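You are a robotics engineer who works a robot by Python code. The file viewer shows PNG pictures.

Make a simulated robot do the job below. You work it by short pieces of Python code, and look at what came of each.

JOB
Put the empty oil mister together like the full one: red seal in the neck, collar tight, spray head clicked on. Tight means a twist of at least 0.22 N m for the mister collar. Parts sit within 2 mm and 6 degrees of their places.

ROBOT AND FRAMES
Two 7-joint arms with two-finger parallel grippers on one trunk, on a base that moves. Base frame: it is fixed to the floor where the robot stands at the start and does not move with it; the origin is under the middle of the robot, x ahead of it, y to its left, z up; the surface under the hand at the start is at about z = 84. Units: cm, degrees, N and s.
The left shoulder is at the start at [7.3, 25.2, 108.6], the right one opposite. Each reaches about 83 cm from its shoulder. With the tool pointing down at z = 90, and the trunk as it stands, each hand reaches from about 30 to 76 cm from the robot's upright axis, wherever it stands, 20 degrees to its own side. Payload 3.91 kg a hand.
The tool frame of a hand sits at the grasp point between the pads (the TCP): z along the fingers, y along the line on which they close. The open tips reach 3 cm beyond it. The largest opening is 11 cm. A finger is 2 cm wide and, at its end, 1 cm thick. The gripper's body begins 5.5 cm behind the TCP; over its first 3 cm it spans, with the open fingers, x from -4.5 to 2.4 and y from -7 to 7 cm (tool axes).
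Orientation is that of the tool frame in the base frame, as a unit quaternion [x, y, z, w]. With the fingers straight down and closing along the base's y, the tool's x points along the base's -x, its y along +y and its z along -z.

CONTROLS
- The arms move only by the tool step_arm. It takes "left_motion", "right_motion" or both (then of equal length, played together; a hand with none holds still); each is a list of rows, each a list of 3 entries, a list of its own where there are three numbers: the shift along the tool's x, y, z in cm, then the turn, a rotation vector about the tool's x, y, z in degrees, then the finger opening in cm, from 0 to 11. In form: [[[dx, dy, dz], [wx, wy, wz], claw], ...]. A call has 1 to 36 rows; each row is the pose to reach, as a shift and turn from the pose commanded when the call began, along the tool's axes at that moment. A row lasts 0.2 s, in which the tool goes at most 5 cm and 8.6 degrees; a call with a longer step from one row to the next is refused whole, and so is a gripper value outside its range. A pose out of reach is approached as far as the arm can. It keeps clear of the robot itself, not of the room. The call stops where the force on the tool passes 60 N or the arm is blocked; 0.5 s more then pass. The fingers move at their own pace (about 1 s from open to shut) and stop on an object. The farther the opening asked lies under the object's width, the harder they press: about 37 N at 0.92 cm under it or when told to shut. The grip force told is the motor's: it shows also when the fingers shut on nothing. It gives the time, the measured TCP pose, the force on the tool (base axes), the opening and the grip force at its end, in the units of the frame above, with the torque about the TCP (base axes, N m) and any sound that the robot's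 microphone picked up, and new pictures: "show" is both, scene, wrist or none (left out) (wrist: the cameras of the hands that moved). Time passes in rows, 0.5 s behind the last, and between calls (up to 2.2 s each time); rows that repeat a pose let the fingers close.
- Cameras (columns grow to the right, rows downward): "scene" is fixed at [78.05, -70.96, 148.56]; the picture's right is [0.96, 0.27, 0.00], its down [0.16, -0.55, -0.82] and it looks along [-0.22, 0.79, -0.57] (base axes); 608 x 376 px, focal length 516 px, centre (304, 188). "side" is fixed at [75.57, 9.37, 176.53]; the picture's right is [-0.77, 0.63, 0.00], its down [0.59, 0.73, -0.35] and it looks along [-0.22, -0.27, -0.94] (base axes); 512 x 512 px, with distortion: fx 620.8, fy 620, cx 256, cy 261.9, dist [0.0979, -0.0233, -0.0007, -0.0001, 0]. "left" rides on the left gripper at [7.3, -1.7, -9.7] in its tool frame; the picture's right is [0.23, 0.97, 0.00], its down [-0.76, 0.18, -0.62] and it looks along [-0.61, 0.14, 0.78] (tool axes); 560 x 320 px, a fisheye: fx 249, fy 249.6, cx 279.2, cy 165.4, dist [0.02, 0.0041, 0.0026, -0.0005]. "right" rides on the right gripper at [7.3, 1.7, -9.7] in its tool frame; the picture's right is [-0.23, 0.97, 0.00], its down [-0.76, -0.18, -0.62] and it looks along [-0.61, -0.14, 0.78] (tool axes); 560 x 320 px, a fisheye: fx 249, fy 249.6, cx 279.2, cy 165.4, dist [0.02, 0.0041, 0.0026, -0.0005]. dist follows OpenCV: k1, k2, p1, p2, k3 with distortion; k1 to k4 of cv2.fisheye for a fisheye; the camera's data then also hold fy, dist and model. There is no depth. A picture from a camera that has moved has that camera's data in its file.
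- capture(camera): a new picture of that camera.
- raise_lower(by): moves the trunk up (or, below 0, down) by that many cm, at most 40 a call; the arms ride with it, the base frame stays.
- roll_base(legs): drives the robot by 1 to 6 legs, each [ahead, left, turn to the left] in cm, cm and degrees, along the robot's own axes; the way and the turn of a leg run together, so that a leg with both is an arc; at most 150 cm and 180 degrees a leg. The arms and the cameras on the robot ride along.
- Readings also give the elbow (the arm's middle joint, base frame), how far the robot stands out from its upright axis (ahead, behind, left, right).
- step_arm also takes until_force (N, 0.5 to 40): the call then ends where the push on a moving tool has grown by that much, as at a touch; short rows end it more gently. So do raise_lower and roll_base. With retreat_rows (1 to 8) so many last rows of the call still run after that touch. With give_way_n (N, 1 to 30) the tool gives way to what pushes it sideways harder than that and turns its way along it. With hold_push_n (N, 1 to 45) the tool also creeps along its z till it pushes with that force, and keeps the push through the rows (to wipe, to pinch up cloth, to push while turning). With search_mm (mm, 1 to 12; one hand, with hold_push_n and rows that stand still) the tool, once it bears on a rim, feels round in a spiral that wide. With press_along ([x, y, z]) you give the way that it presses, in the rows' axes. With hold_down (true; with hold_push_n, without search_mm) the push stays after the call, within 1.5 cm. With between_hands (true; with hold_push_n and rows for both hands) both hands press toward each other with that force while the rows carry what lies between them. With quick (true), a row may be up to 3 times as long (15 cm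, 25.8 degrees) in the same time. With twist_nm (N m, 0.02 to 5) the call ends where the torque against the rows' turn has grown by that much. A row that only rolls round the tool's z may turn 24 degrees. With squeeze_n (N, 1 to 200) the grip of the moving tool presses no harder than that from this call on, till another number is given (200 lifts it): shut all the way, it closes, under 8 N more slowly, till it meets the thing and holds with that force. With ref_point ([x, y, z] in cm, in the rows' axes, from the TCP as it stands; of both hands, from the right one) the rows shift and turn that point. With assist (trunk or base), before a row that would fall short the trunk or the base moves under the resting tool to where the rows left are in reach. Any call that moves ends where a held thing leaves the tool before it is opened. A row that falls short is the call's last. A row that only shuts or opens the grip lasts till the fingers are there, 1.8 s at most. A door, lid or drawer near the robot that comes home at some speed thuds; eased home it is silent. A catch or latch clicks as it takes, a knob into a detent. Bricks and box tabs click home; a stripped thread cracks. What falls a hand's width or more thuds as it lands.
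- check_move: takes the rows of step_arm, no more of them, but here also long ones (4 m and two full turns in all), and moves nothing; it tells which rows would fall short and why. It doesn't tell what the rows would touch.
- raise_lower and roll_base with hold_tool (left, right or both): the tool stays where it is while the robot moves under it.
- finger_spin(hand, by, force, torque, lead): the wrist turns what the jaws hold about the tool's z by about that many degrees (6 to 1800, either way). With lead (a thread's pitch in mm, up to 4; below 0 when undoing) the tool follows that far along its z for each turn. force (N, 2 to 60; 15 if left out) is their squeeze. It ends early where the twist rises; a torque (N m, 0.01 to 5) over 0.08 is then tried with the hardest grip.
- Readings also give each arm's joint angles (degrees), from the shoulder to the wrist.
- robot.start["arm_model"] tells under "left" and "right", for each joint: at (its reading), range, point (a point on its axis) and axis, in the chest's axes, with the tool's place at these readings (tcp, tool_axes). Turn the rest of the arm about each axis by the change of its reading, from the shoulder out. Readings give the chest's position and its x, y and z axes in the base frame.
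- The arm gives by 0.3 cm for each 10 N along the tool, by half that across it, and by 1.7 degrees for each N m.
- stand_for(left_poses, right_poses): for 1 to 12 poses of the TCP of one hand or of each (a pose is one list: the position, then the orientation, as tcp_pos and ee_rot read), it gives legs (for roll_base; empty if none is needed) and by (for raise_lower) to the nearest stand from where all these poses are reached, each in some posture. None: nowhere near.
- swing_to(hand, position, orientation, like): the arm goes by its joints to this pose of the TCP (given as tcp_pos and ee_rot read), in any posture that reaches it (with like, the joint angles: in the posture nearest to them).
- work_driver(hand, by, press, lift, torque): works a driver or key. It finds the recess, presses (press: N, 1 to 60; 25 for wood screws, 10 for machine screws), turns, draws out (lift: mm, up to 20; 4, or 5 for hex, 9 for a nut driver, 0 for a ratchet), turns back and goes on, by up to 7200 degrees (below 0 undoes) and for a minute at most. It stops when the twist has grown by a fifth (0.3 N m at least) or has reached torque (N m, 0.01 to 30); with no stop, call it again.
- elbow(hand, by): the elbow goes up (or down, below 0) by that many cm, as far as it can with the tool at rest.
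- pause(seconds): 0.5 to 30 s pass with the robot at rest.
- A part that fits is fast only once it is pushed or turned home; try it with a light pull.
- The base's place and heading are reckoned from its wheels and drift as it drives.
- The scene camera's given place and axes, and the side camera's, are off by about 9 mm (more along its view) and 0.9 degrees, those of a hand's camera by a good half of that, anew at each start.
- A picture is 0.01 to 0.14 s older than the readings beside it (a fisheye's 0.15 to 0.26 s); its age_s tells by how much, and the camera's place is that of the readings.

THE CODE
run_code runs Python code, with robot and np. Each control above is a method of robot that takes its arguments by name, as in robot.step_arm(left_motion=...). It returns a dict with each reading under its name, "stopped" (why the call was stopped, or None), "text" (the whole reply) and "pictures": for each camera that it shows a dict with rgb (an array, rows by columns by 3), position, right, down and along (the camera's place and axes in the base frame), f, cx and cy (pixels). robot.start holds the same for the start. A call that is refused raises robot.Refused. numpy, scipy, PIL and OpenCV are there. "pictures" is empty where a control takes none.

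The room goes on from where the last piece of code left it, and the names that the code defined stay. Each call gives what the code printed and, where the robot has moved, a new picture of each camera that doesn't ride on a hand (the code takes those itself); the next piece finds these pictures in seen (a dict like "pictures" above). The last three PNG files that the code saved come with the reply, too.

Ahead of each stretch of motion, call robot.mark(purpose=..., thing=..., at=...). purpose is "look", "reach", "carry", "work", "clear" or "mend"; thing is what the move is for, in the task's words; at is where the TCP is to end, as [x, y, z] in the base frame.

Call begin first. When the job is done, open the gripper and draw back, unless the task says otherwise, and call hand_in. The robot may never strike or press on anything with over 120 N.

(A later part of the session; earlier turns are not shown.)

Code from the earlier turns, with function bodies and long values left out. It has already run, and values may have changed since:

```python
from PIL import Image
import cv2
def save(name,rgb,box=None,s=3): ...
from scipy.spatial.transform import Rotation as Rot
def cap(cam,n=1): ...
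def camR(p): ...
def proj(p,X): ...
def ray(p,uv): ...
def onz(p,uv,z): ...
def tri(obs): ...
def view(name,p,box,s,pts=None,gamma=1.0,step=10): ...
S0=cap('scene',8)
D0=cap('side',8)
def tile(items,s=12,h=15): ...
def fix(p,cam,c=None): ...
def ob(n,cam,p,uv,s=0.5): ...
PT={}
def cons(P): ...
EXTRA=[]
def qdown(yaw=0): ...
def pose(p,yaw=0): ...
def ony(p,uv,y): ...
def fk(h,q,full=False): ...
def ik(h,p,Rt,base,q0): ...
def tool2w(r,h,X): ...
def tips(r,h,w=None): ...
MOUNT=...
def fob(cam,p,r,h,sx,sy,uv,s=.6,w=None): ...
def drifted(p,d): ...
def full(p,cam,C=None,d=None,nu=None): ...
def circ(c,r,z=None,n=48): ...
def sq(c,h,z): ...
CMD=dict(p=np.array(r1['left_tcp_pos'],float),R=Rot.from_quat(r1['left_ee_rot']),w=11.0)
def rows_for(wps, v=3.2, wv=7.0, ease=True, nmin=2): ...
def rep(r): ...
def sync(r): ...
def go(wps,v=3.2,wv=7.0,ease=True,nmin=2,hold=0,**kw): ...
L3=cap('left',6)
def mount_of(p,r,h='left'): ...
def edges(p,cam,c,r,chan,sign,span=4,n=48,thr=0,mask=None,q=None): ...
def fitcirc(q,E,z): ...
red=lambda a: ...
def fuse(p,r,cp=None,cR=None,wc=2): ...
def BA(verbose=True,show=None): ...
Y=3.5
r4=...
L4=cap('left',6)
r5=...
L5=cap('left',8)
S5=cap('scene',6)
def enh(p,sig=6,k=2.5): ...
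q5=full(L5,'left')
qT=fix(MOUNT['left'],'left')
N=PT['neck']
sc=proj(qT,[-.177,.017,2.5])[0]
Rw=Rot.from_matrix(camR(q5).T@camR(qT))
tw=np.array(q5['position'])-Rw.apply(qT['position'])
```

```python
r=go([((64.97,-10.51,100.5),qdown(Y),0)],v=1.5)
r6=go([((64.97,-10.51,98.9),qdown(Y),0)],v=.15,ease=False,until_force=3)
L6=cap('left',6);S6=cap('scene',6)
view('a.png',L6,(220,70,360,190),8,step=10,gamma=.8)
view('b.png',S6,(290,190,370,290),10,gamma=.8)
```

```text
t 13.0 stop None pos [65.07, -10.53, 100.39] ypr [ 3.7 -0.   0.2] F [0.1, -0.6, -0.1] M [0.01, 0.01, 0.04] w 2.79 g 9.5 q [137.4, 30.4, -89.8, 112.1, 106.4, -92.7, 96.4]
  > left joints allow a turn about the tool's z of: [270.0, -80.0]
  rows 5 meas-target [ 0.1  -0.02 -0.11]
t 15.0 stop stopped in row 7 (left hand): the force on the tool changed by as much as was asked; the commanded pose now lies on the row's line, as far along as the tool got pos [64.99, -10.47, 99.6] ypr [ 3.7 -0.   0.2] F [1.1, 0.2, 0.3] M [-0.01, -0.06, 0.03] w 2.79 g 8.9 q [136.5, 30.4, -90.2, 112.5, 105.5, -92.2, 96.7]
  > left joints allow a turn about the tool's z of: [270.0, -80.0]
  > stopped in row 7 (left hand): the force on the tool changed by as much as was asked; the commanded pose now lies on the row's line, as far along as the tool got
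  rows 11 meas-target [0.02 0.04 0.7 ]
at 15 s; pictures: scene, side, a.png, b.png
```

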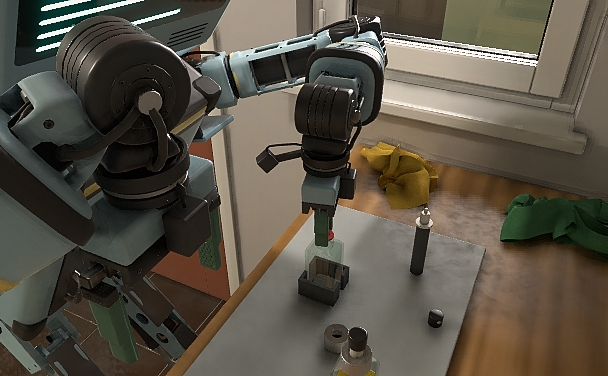

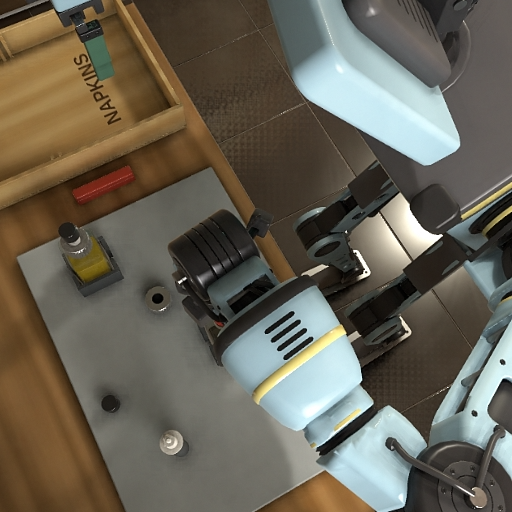

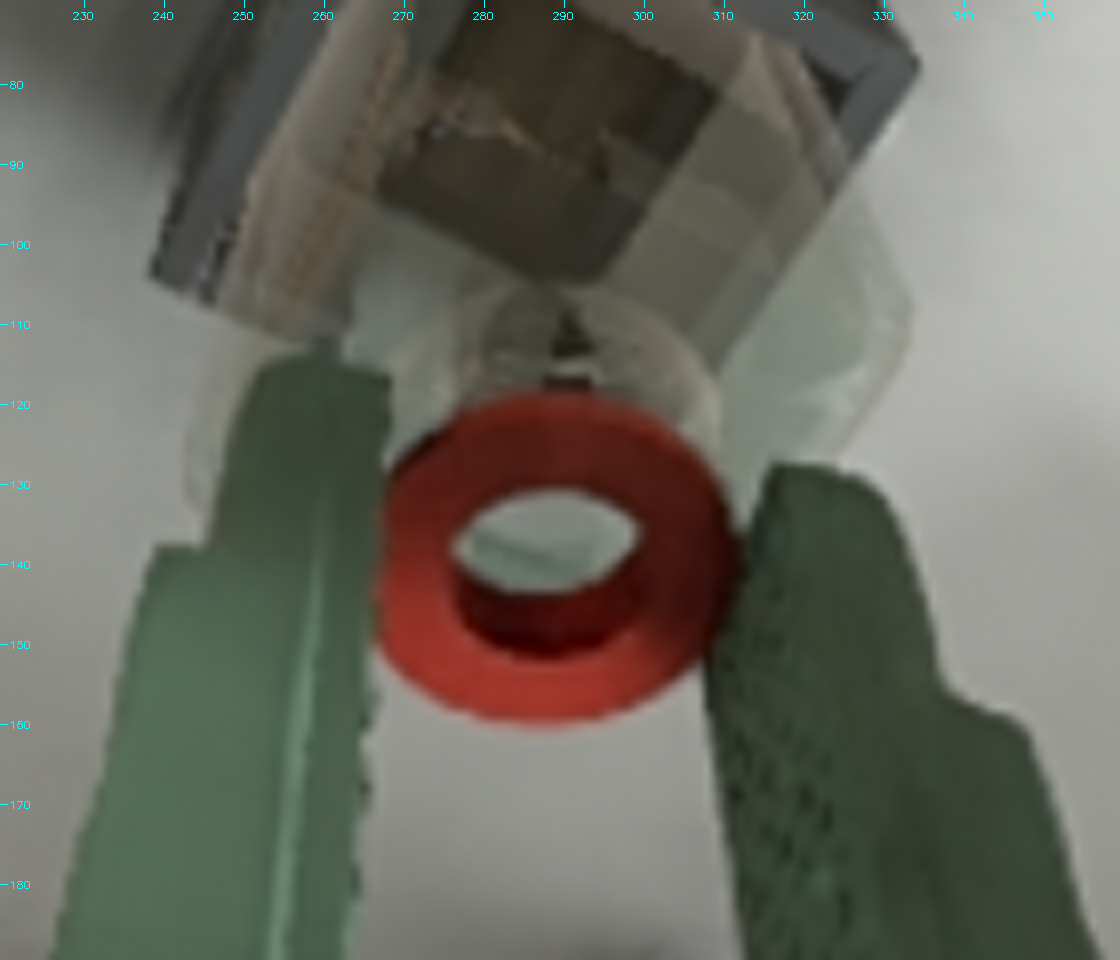

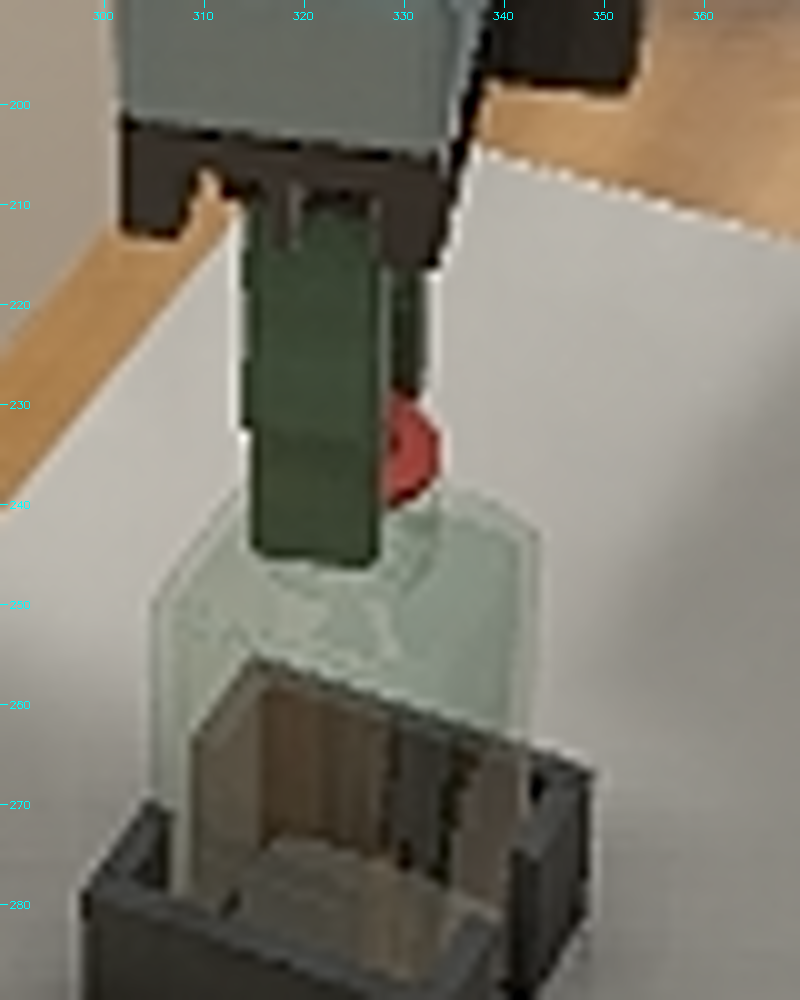

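```python
rp=robot.pause(seconds=1.0);rep(rp)
f6=fuse(L6,r6)
a=view(None,L5,(258,100,322,168),10,step=5,gamma=.8);b=view(None,L6,(258,100,322,168),10,step=5,gamma=.8)
Image.fromarray(np.hstack([a,b])).save('a.png')
q6=full(L6,'left')
view('b.png',enh(L6),(230,60,345,170),10,proj(q6,np.vstack([circ(N,1.45,N[2]-1.6,n=36),[PT['h4t'],PT['h2t']],sq(N*[1,1,0],2.47,94.4)])),step=5)
```

```text
t 16.0 stop None pos [64.99, -10.47, 99.62] ypr [ 3.7 -0.   0.2] F [0.5, 0.1, 0.0] M [0.01, -0.01, 0.02] w 2.79 g 9.0 q [136.5, 30.4, -90.2, 112.5, 105.5, -92.2, 96.7]
fused [ 64.96 -10.53  99.65] cam [-0.03 -0.06  0.05] read [ 0.03  0.06 -0.05] cmd None
at 16 s; pictures: scene, side, a.png, b.png
```

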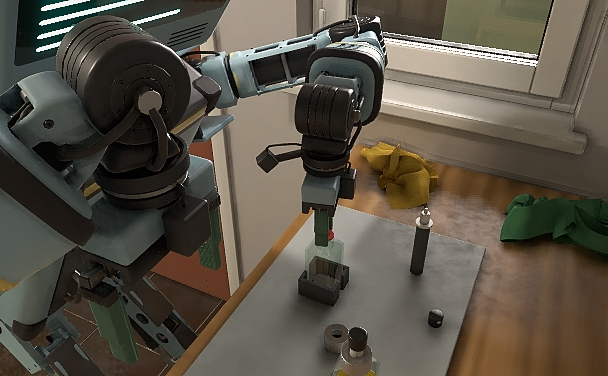

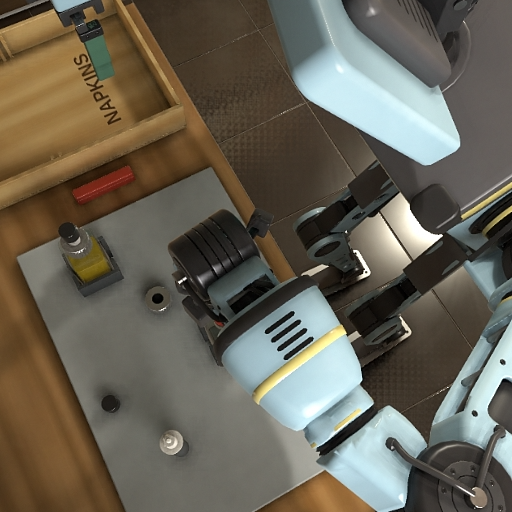

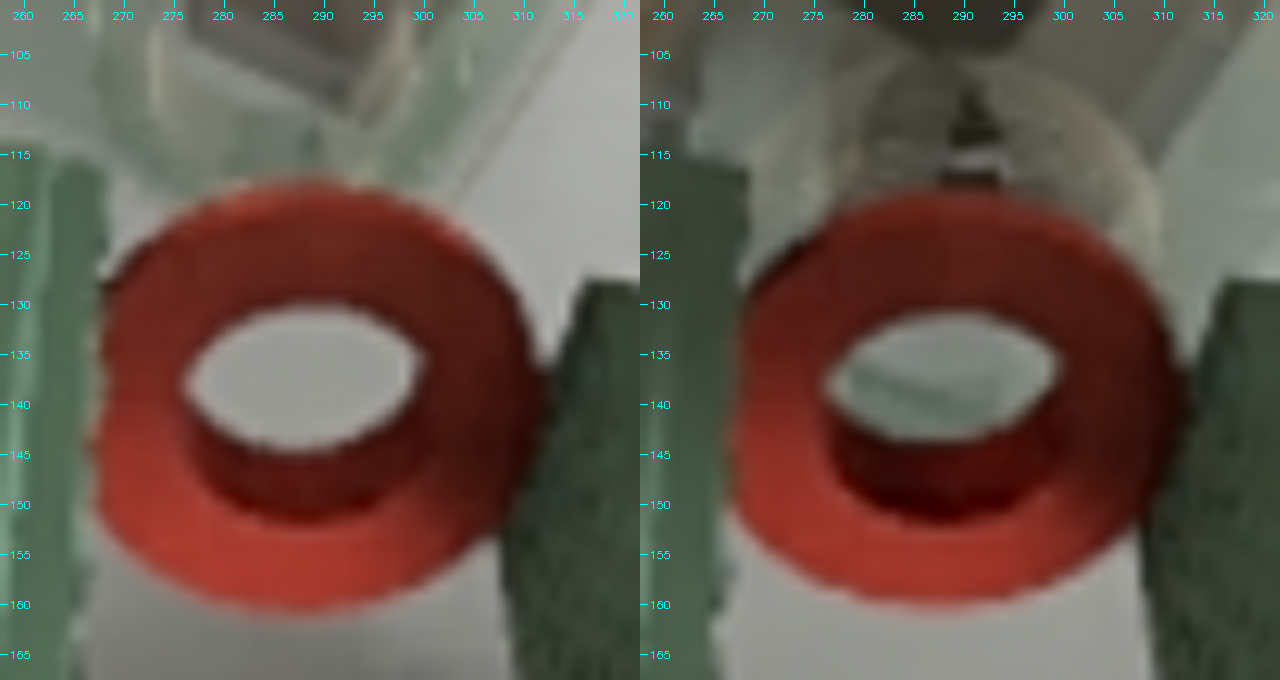

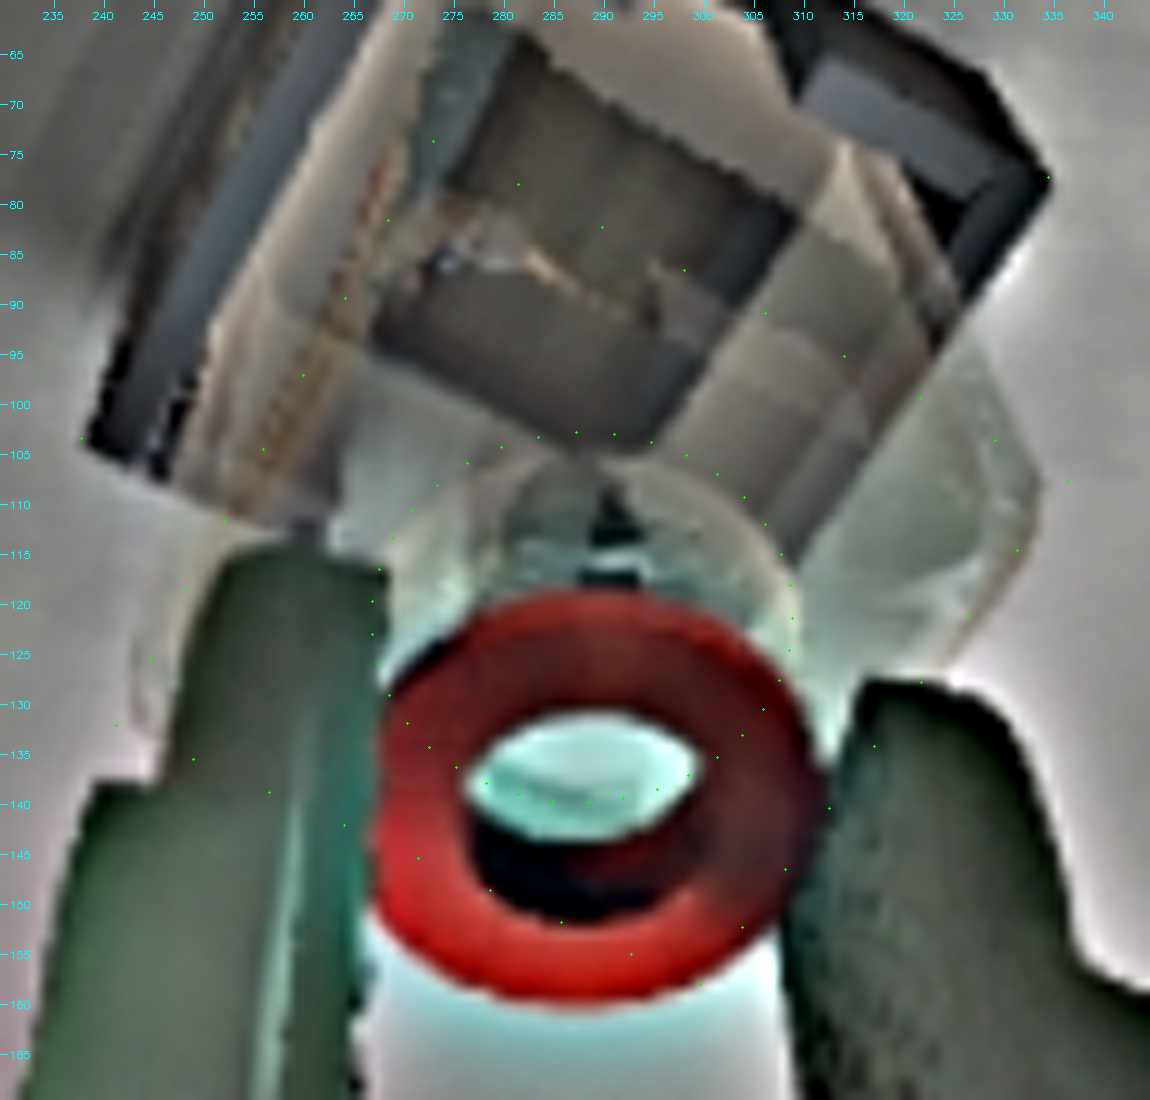

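```python
CMD['p']=np.array([64.97,-10.51,99.63]);CMD['R']=qdown(Y)
r7=go([((65.08,-10.48,99.6),qdown(Y),0),((65.09,-10.48,99.0),qdown(Y),0)],v=.1,ease=False,until_force=4)
L7=cap('left',6);S7=cap('scene',6)
a=view(None,L6,(258,100,322,168),10,step=5,gamma=.8);b=view(None,L7,(258,100,322,168),10,step=5,gamma=.8)
Image.fromarray(np.hstack([a,b])).save('a.png')
view('b.png',S7,(300,215,350,265),16,gamma=.8,step=5)
```

```text
t 17.8 stop stopped in row 6 (left hand): the force on the tool changed by as much as was asked; the commanded pose now lies on the row's line, as far along as the tool got pos [65.13, -10.53, 99.66] ypr [ 3.7 -0.   0.2] F [-0.1, -0.2, -1.0] M [0.0, 0.03, 0.0] w 2.79 g 8.8 q [136.4, 30.5, -90.2, 112.4, 105.4, -92.2, 96.5]
  > left joints allow a turn about the tool's z of: [270.0, -80.0]
  > stopped in row 6 (left hand): the force on the tool changed by as much as was asked; the commanded pose now lies on the row's line, as far along as the tool got
  rows 8 meas-target [ 0.04 -0.05  0.66]
at 18 s; pictures: scene, side, a.png, b.png
```

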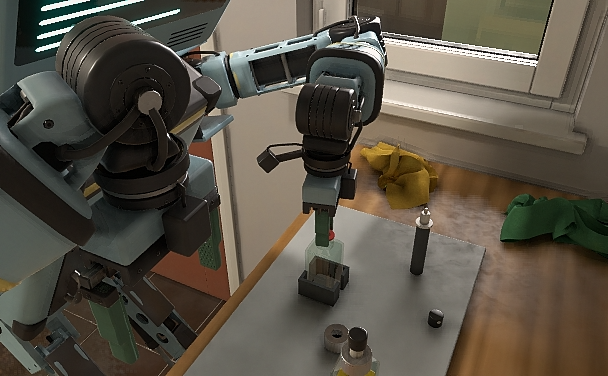

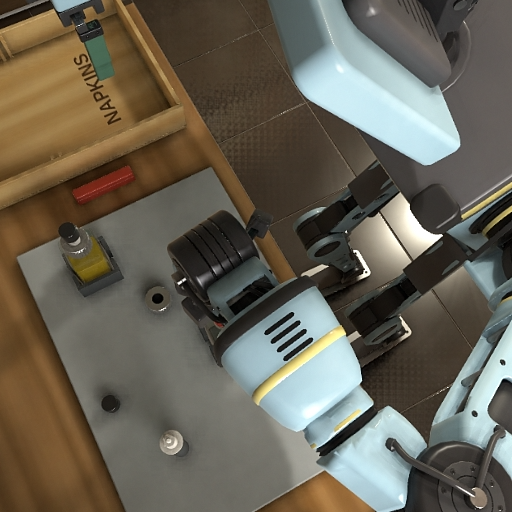

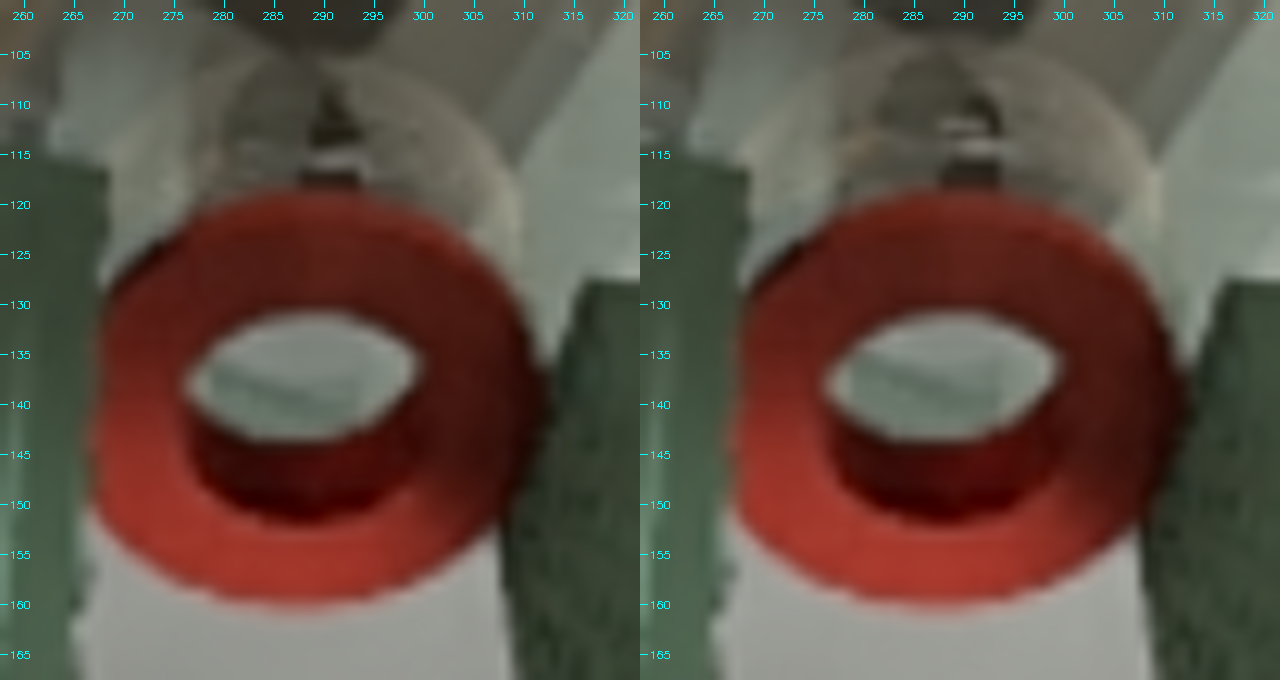

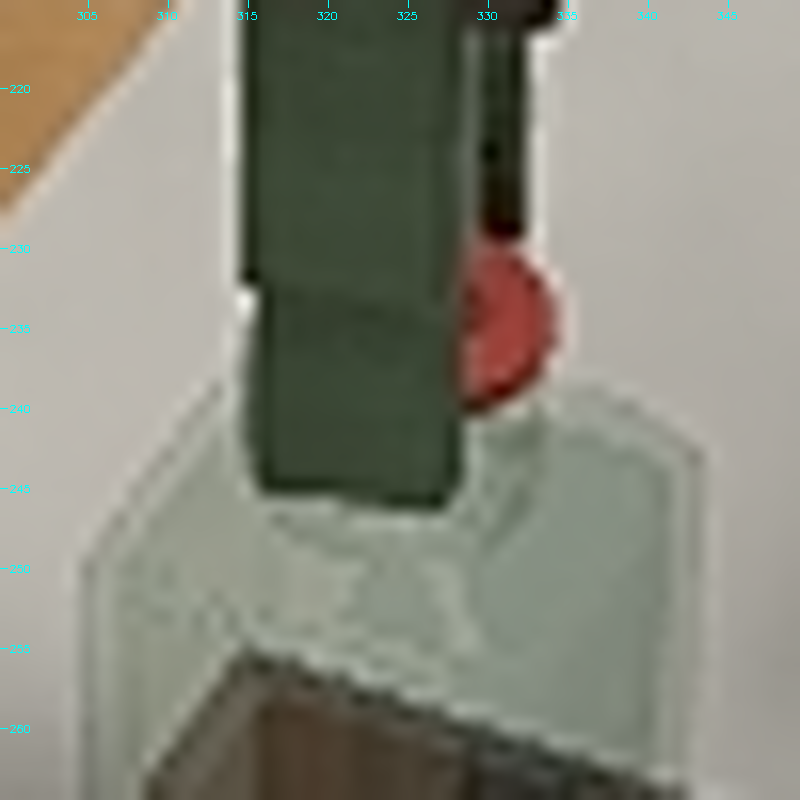

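```python
CMD['p']=np.array([65.09,-10.48,99.62]);CMD['R']=qdown(Y);CMD['w']=2.8
robot.mark(purpose="clear",thing="red seal",at=[65.09,-10.48,101.5])
rows=[[[0,0,0],[0,0,0],3.8],[[0,0,0],[0,0,0],3.8],[[0,0,-.5],[0,0,0],3.8],[[0,0,-1.3],[0,0,0],3.8],[[0,0,-1.9],[0,0,0],3.8]]
r8=robot.step_arm(left_motion=rows);rep(r8)
CMD['p']=CMD['p']+[0,0,1.9];CMD['w']=3.8
L8=cap('left',6);S8=cap('scene',6)
f8=fuse(L8,r8,CMD['p'],CMD['R'])
view('a.png',L8,(235,70,345,170),10,step=5,gamma=.8)
view('b.png',S8,(300,215,350,265),16,gamma=.8,step=5)
```

```text
t 19.4 stop None pos [65.02, -10.56, 101.59] ypr [ 3.7 -0.   0.2] F [0.0, 0.5, 0.1] M [0.02, 0.03, -0.02] w 3.78 g 0.2 q [137.9, 30.3, -88.6, 111.2, 107.5, -94.1, 96.0]
  > left joints allow a turn about the tool's z of: [270.0, -80.0]
fused [ 65.01 -10.51 101.56] cam [-0.16 -0.02  0.05] read [ 0.01 -0.05  0.03] cmd [ 0.08  0.03 -0.04]
at 19 s; pictures: scene, side, a.png, b.png
```

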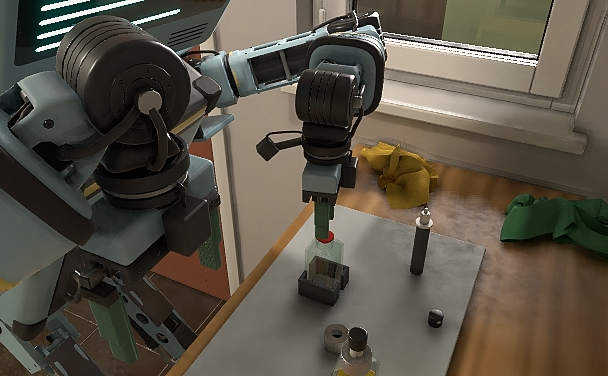

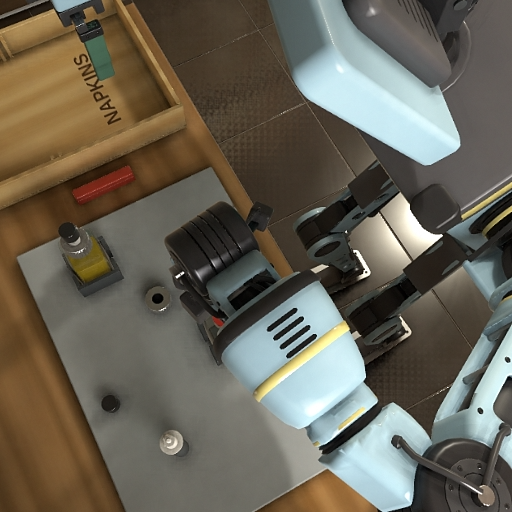

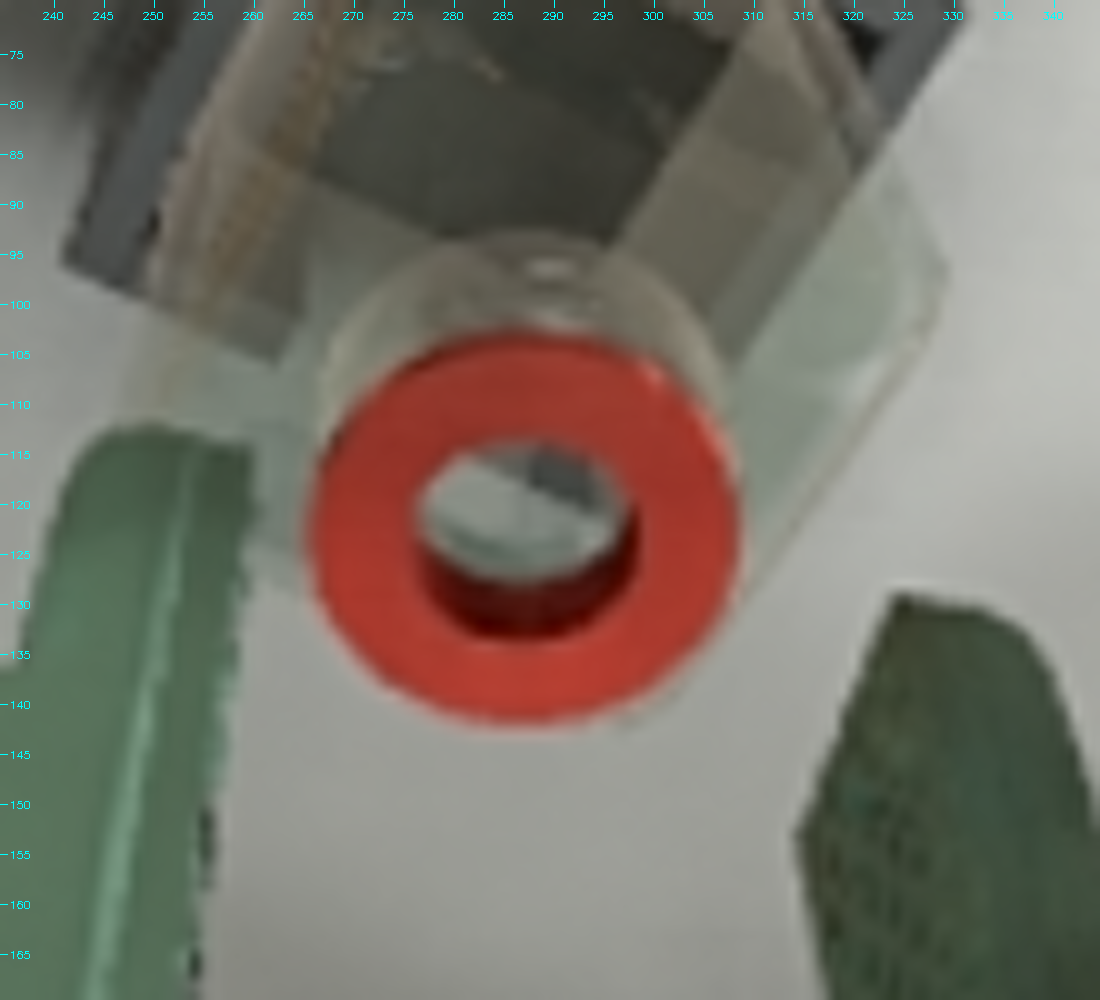

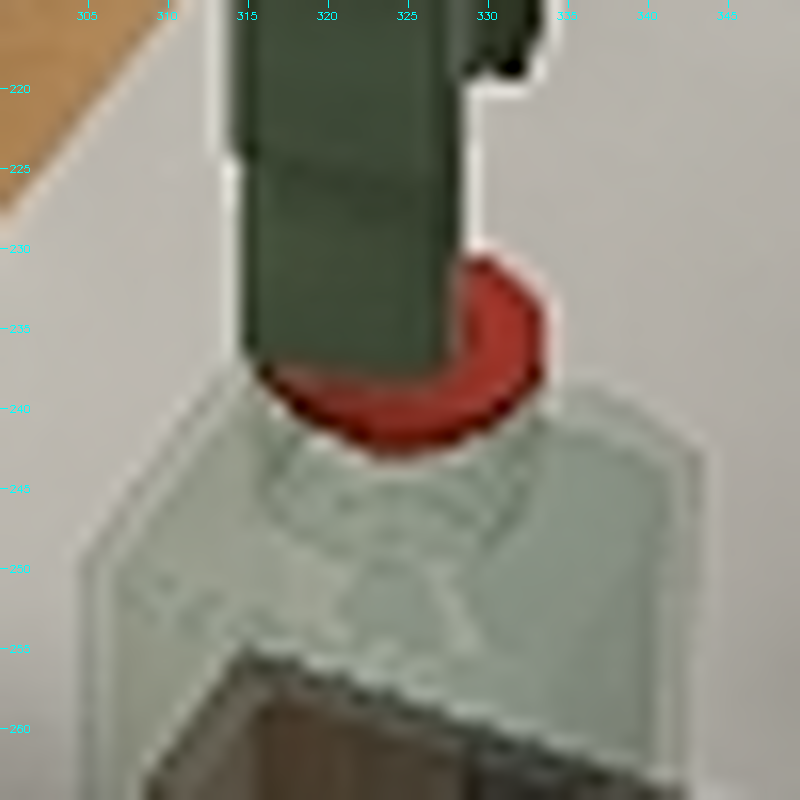

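```python
q8=full(L8,'left')
def fit_seal(p,q,z,c0):
    c=np.r_[c0[:2],z]
    for it in range(2):
        E=edges(p,'left',c,.76,red,1,q=q,span=2.5);E2=edges(p,'left',c,.76,lambda a:a[...,0],1,q=q,span=2.5)
        v0=proj(q,c)[0][1]
        Ein=np.vstack([E[E[:,1]<v0-3],E2[E2[:,1]>v0+3]])
        x,sd=fitcirc(q,Ein,z);c[:2]=x[:2]
    Eo=edges(p,'left',c,1.48,red,-1,q=q,span=2.5);xo,sdo=fitcirc(q,Eo,z-.05)
    return x.round(3),sd.round(3),xo.round(3),sdo.round(3),proj(q,c)[0].round(2)
for z in(96.5,96.75,97): print(z,fit_seal(L8,q8,z,N))
print('on mat',fit_seal(L3,full(L3,'left'),86.11,PT['seal']))
robot.mark(purpose="reach",thing="pump",at=[80.0,-2.12,99.55])
r9=go([((66.5,-9.7,104),qdown(3),3.8),((75,-4.9,105.5),qdown(1),4),((80.0,-2.12,104.5),qdown(0),4.2)],v=3.2)
L9=cap('left',8);S9=cap('scene',6)
f9=fuse(L9,r9,CMD['p'],CMD['R'])
q9=full(L9,'left')
view('a.png',L9,(235,50,345,170),10,proj(q9,np.vstack([circ(PT['flange'],1.5,n=24),[PT['stem'],PT['standfoot']]])),step=5,gamma=1)
view('b.png',S9,(400,170,450,240),14,gamma=1,step=5)
```

```text
96.5 (array([ 65.384, -10.428,   0.797]), np.float64(0.012), array([ 65.362, -10.427,   1.546]), np.float64(0.021), array([287.  , 123.93]))
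96.75 (array([ 65.26 , -10.482,   0.785]), np.float64(0.01), array([ 65.231, -10.477,   1.523]), np.float64(0.022), array([286.92, 123.97]))
97 (array([ 65.13 , -10.532,   0.772]), np.float64(0.01), array([ 65.102, -10.526,   1.498]), np.float64(0.022), array([286.92, 123.97]))
on mat (array([59.399, -5.923,  0.758]), np.float64(0.007), array([59.387, -5.934,  1.473]), np.float64(0.015), array([286.99, 115.35]))
t 21.6 stop None pos [79.96, -2.03, 104.55] ypr [-0.3 -0.1  0. ] F [0.5, -0.8, 0.8] M [-0.02, -0.04, 0.0] w 4.2 g 0.0 q [136.1, 35.2, -88.0, 84.4, 101.6, -101.9, 61.0]
  > left joints allow a turn about the tool's z of: [230.0, -110.0]
  rows 8 meas-target [-0.04  0.09  0.05]
fused [ 79.94  -2.09 104.54] cam [-0.15  0.01  0.06] read [0.02 0.06 0.01] cmd [ 0.06 -0.03 -0.04]
at 22 s; pictures: scene, side, a.png, b.png
```

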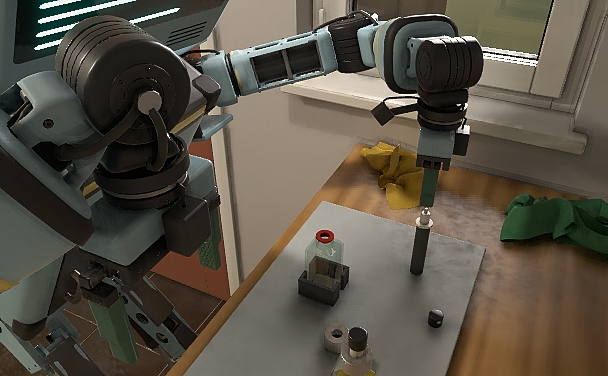

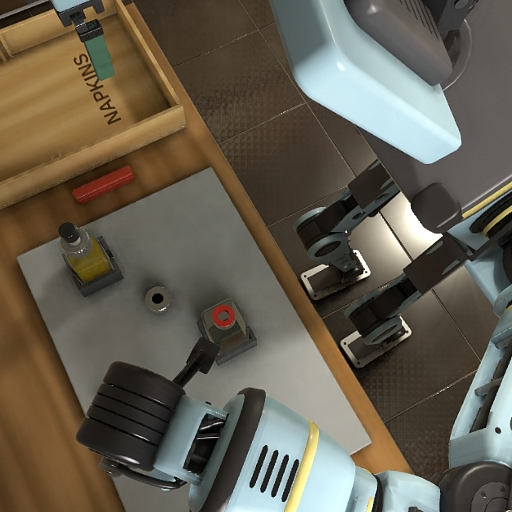

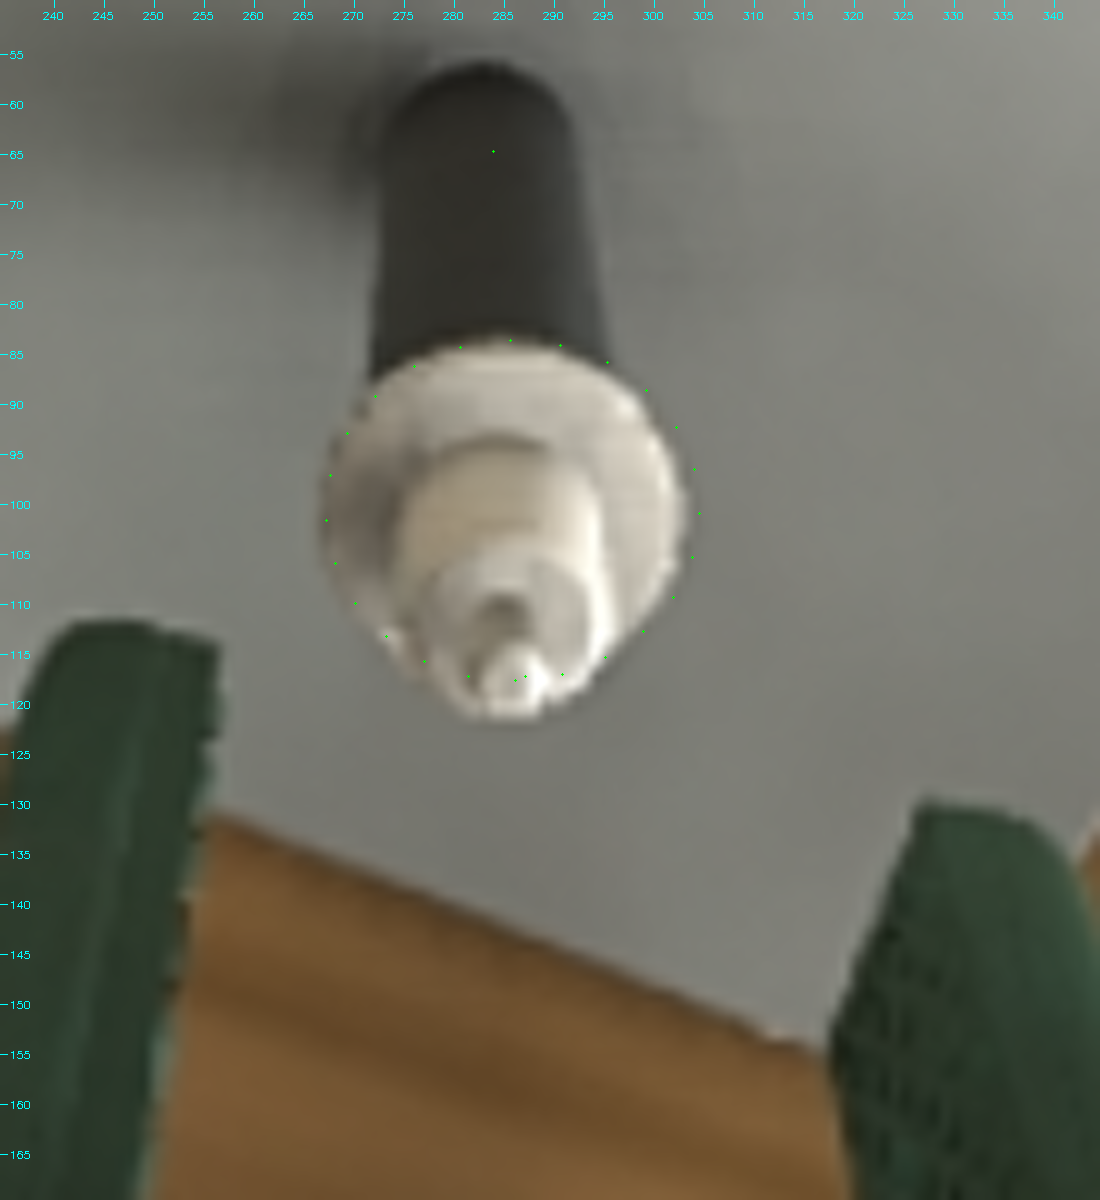

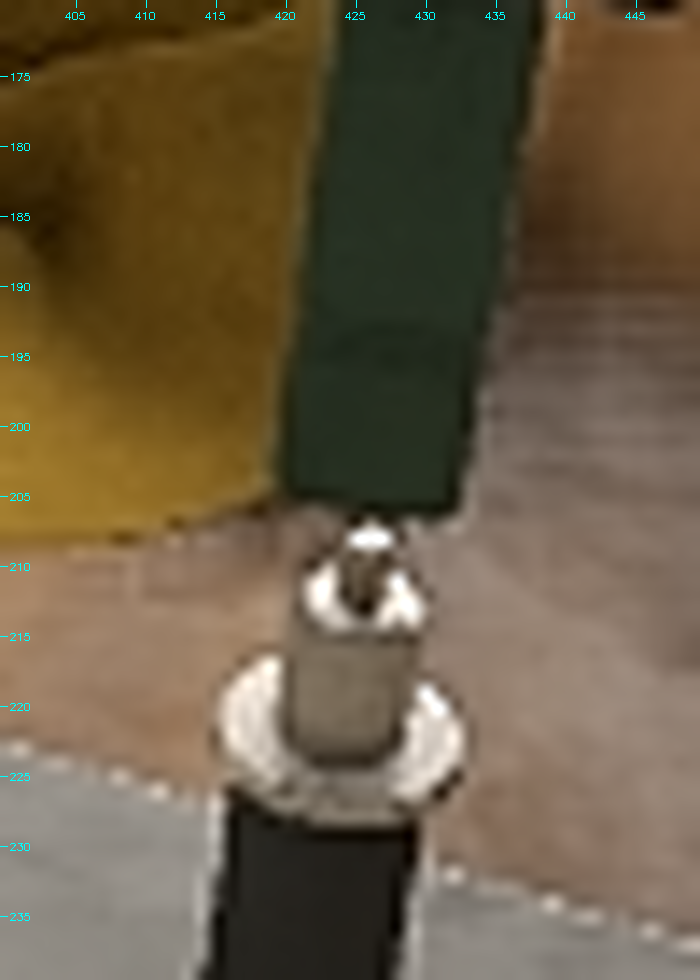

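```python
D9=cap('side',8);S9=cap('scene',10)
a=view(None,S0,(308,222,342,256),16,step=5);b=view(None,S9,(308,222,342,256),16,step=5);c=view(None,S7,(308,222,342,256),16,step=5);d=view(None,D9,(207,299,241,333),16,step=5)
Image.fromarray(np.vstack([np.hstack([a,b]),np.hstack([c,d])])).save('a.png')
def fit_outer(p,cam,c0,z,r0=1.48):
    q=full(p,cam);c=np.r_[c0[:2],z]
    for it in range(3):
        E=edges(p,cam,c,r0,red,-1,q=q,span=2.5);x,sd=fitcirc(q,E,z);c[:2]=x[:2]
    return x.round(3),sd.round(3),proj(q,c)[0].round(2)
o=[]
for p,cam in((S9,'scene'),(D9,'side'),(L8,'left')):
    x=fit_outer(p,cam,N,96.7);print(cam,x);o.append((full(p,cam),x[2]))
print(tri(o[:2]),tri(o))
o=[]
for p,cam in((S0,'scene'),(D0,'side'),(L3,'left')):
    x=fit_outer(p,cam,PT['seal'],86.05);print(cam,x);o.append((full(p,cam),x[2]))
print(tri(o[:2]),tri(o))
```

```text
scene (array([ 65.129, -10.482,   1.477]), np.float64(0.081), array([324.56, 235.55]))
side (array([ 65.132, -10.618,   1.486]), np.float64(0.022), array([223.11, 315.24]))
left (array([ 65.231, -10.476,   1.523]), np.float64(0.022), array([287.12, 123.29]))
(array([ 65.15071771, -10.59347976,  96.79640254]), [array([-0., -0.]), array([-0.,  0.])]) (array([ 65.15579093, -10.55615339,  96.8088324 ]), [array([ 0.1, -0.2]), array([0.1, 0.2]), array([-0.7, -0.5])])
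scene (array([59.358, -5.947,  1.465]), np.float64(0.038), array([298.55, 259.69]))
side (array([59.378, -5.901,  1.464]), np.float64(0.011), array([276.37, 334.46]))
left (array([59.392, -5.932,  1.474]), np.float64(0.016), array([286.88, 114.85]))
(array([59.35910227, -5.90844302, 86.01329701]), [array([0.1, 0. ]), array([ 0.1, -0.1])]) (array([59.37426571, -5.92217323, 86.0404667 ]), [array([ 0.1, -0. ]), array([-0.1, -0.1]), array([ 0.2, -0.2])])
at 22 s; pictures: a.png
```

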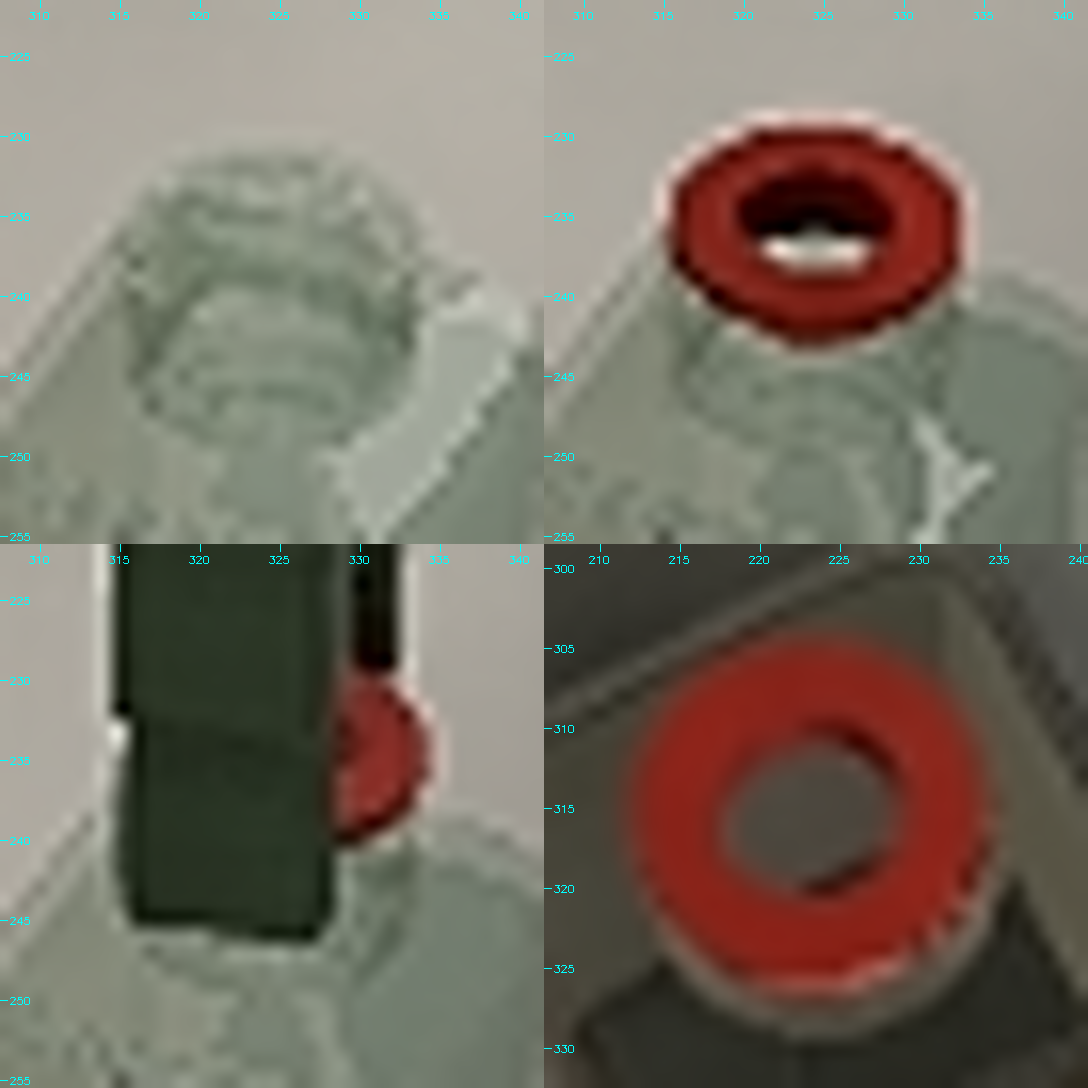

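```python
ob('sealN','scene',S9,(324.4,235.7),.3);ob('sealN','side',D9,(223.1,315.24),.3);ob('sealN','left',L8,(287.1,123.3),.3)
for n,uv,s in [('flange',(284.7,101.3),.5),('stem',(286,117.4),.4),('standfoot',(282.4,64.8),.5)]: ob(n,'left',L9,uv,s)
ob('shoulder','left',L9,(285.3,112.3),.5);ob('shoulder','scene',S9,(425.5,211.8),.5)
EXTRA.append(lambda P:np.r_[(P['neck']-P['sealN'])[:2]/.05,(P['shoulder']-P['stem'])[:2]/.03])
ob('h2t','left',L8,(240.6,96),.5)
BA(show=['sealN','neck','collar','stem','shoulder','flange','standfoot','head','fullhead'])
q9=full(L9,'left')
m=np.vstack([circ(PT['flange'],1.46,n=24),circ(PT['flange'],.8,n=16),circ(PT['shoulder'],.78,n=16),circ(PT['stem'],.26,n=8)])
view('a.png',L9,(255,75,315,130),16,proj(q9,m),step=5,gamma=1.3)
```

```text
cost 47.7 drift [ 0.27 -0.24  0.09] fing [0.97 3.01 0.11]
scene [ 0.74 -0.5  -1.65  0.03  0.09 -0.39] [0.22 0.17 0.19 0.12 0.16 0.14]
side [-0.27  0.12  0.09  0.2  -0.33 -0.21] [0.25 0.28 0.19 0.19 0.17 0.16]
left [-0.6  -0.13 -0.75 -0.19 -0.25  0.41] [0.04 0.05 0.09 0.13 0.13 0.1 ]
right [-0.14  0.07  0.66  0.12  0.36 -0.42] [0.07 0.08 0.12 0.18 0.18 0.16]
sealN [ 65.14 -10.54  96.77] [0.04 0.04 0.1 ] sc(0.1,-0.2) si(0.2,0.2) le(-0.1,-0.1)
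neck [ 65.11 -10.49  96.35] [0.05 0.04 0.12] sc(-0.2,-0.2) si(-0.7,-0.6) ri(0.7,0.7) le(-0.1,1.4) ri(-0.4,-0.2) le(-1.6,-0.2) le(-0.1,0.0)
collar [ 69.8  -21.21  87.32] [0.06 0.05 0.12] sc(-0.1,0.1) si(0.1,0.2) ri(0.1,0.0) le(0.6,0.2) le(0.3,0.1) ri(-0.0,0.0) le(-0.4,-0.2)
stem [80.03 -2.12 99.06] [0.06 0.05 0.11] sc(0.2,-0.2) si(-0.2,-0.1) le(-0.0,-0.5) ri(-0.3,0.6) le(-0.1,-0.0)
shoulder [80.03 -2.13 98.27] [0.06 0.06 0.12] le(0.2,0.1) sc(-0.1,0.1)
flange [80.02 -2.15 96.26] [0.07 0.06 0.13] sc(-0.1,0.0) si(-0.2,0.0) le(-0.3,0.4) le(0.1,-0.0)
standfoot [80.04 -2.17 85.23] [0.07 0.06 0.12] sc(0.0,0.4) si(-0.1,-0.1) le(1.0,-0.8) ri(-0.5,-0.4) le(0.1,-0.1) ri(-0.2,0.1) le(0.0,0.4) le(0.4,-0.1)
head [ 83.98 -13.23  87.  ] [0.09 0.08 0.16] sc(-0.1,0.5) si(-0.0,-0.0) le(0.1,-0.1) ri(0.9,0.2)
fullhead [ 74.27 -31.62 100.89] [0.08 0.09 0.13] sc(-0.2,0.0) si(-0.0,0.4) le(-0.5,0.7)
fingers le(0.1,0.5) le(0.3,-0.3) le(0.3,0.7) le(0.0,1.9) ri(0.3,0.3) ri(-1.2,-1.2) sc(-0.0,-0.3) sc(0.3,-0.4) sc(-0.4,-0.1) sc(0.7,0.1) sc(0.3,0.3) sc(-0.0,-0.7) sc(0.9,-0.4) sc(-0.3,0.4) sc(0.2,0.5) si(-0.1,0.8) si(-0.7,-1.0) le(-0.6,-0.1) le(-0.1,-0.0) le(-0.1,-0.6) sc(0.3,-0.1) le(0.3,0.2) le(-0.1,-0.0) le(-0.2,-0.1) sc(-0.6,0.3) le(-0.1,-0.1) le(0.0,-0.3)
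at 22 s; pictures: a.png
```

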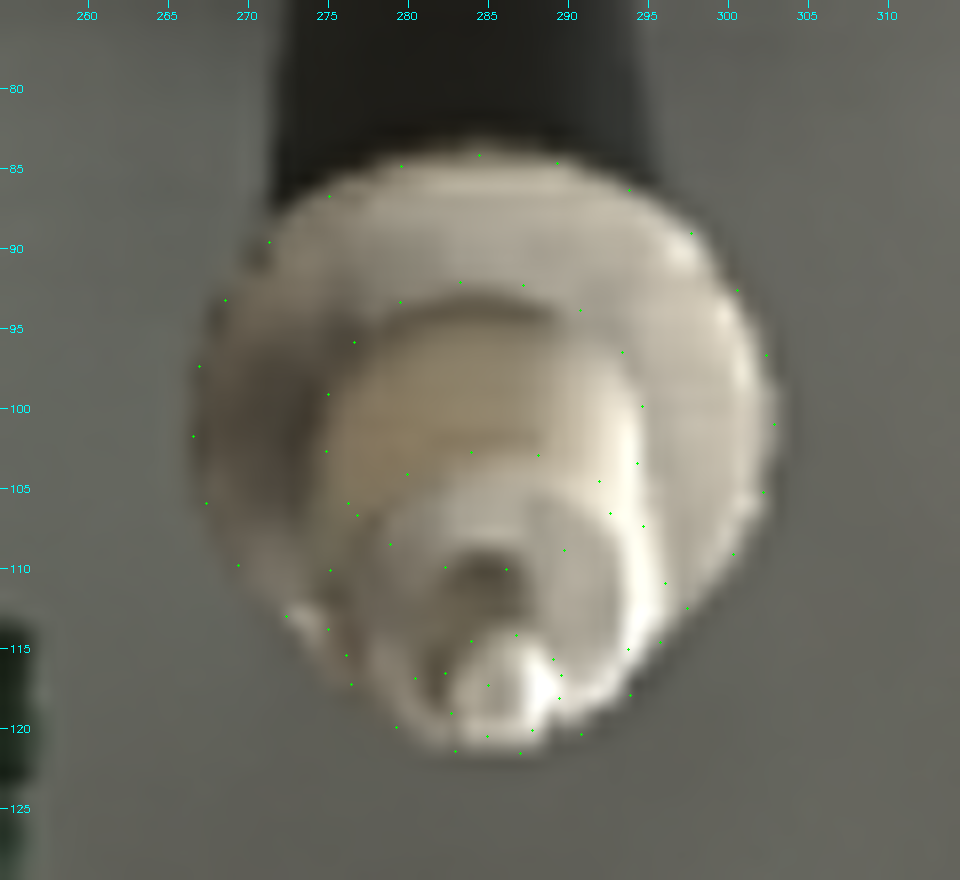

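```python
gp=np.array([80.07,-2.16,99.65])
print(robot.check_move(left_motion=rows_for([(gp+[0,0,14],qdown(0),3),((65.15,-10.54,113.6),qdown(0),3),((65.15,-10.54,100),qdown(0),3)]))['text'])
r=go([(gp,qdown(0),2.8)],v=1.3,until_force=4)
if not r['stopped']:
    r10=go([(gp,qdown(0),0)],ease=False,nmin=1,hold=1,squeeze_n=18)
L10=cap('left',6);S10=cap('scene',6)
f10=fuse(L10,r10,CMD['p'],CMD['R'])
view('a.png',L10,(235,70,345,190),9,step=5,gamma=1)
view('b.png',S10,(400,185,450,245),14,gamma=1,step=5)
```

```text
every row is in reach
t 24.1 stop None pos [80.05, -2.13, 99.69] ypr [ 0.1 -0.1 -0. ] F [0.1, 0.2, 0.2] M [0.01, 0.0, -0.01] w 2.88 g 0.1 q [132.5, 36.5, -90.5, 87.4, 99.1, -96.8, 62.1]
  > left joints allow a turn about the tool's z of: [230.0, -110.0]
  rows 6 meas-target [-0.02  0.03  0.04]
t 25.2 stop None pos [79.98, -2.04, 99.71] ypr [ 0.1 -0.1 -0. ] F [0.2, -0.5, -0.2] M [0.0, 0.02, -0.01] w 1.5 g 16.8 q [132.5, 36.5, -90.4, 87.4, 99.1, -97.0, 62.1]
  > left joints allow a turn about the tool's z of: [230.0, -110.0]
  rows 2 meas-target [-0.09  0.12  0.06]
fused [79.99 -2.12 99.72] cam [-0.14  0.01  0.14] read [-0.01  0.08 -0.01] cmd [ 0.08 -0.04 -0.07]
at 25 s; pictures: scene, side, a.png, b.png
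```

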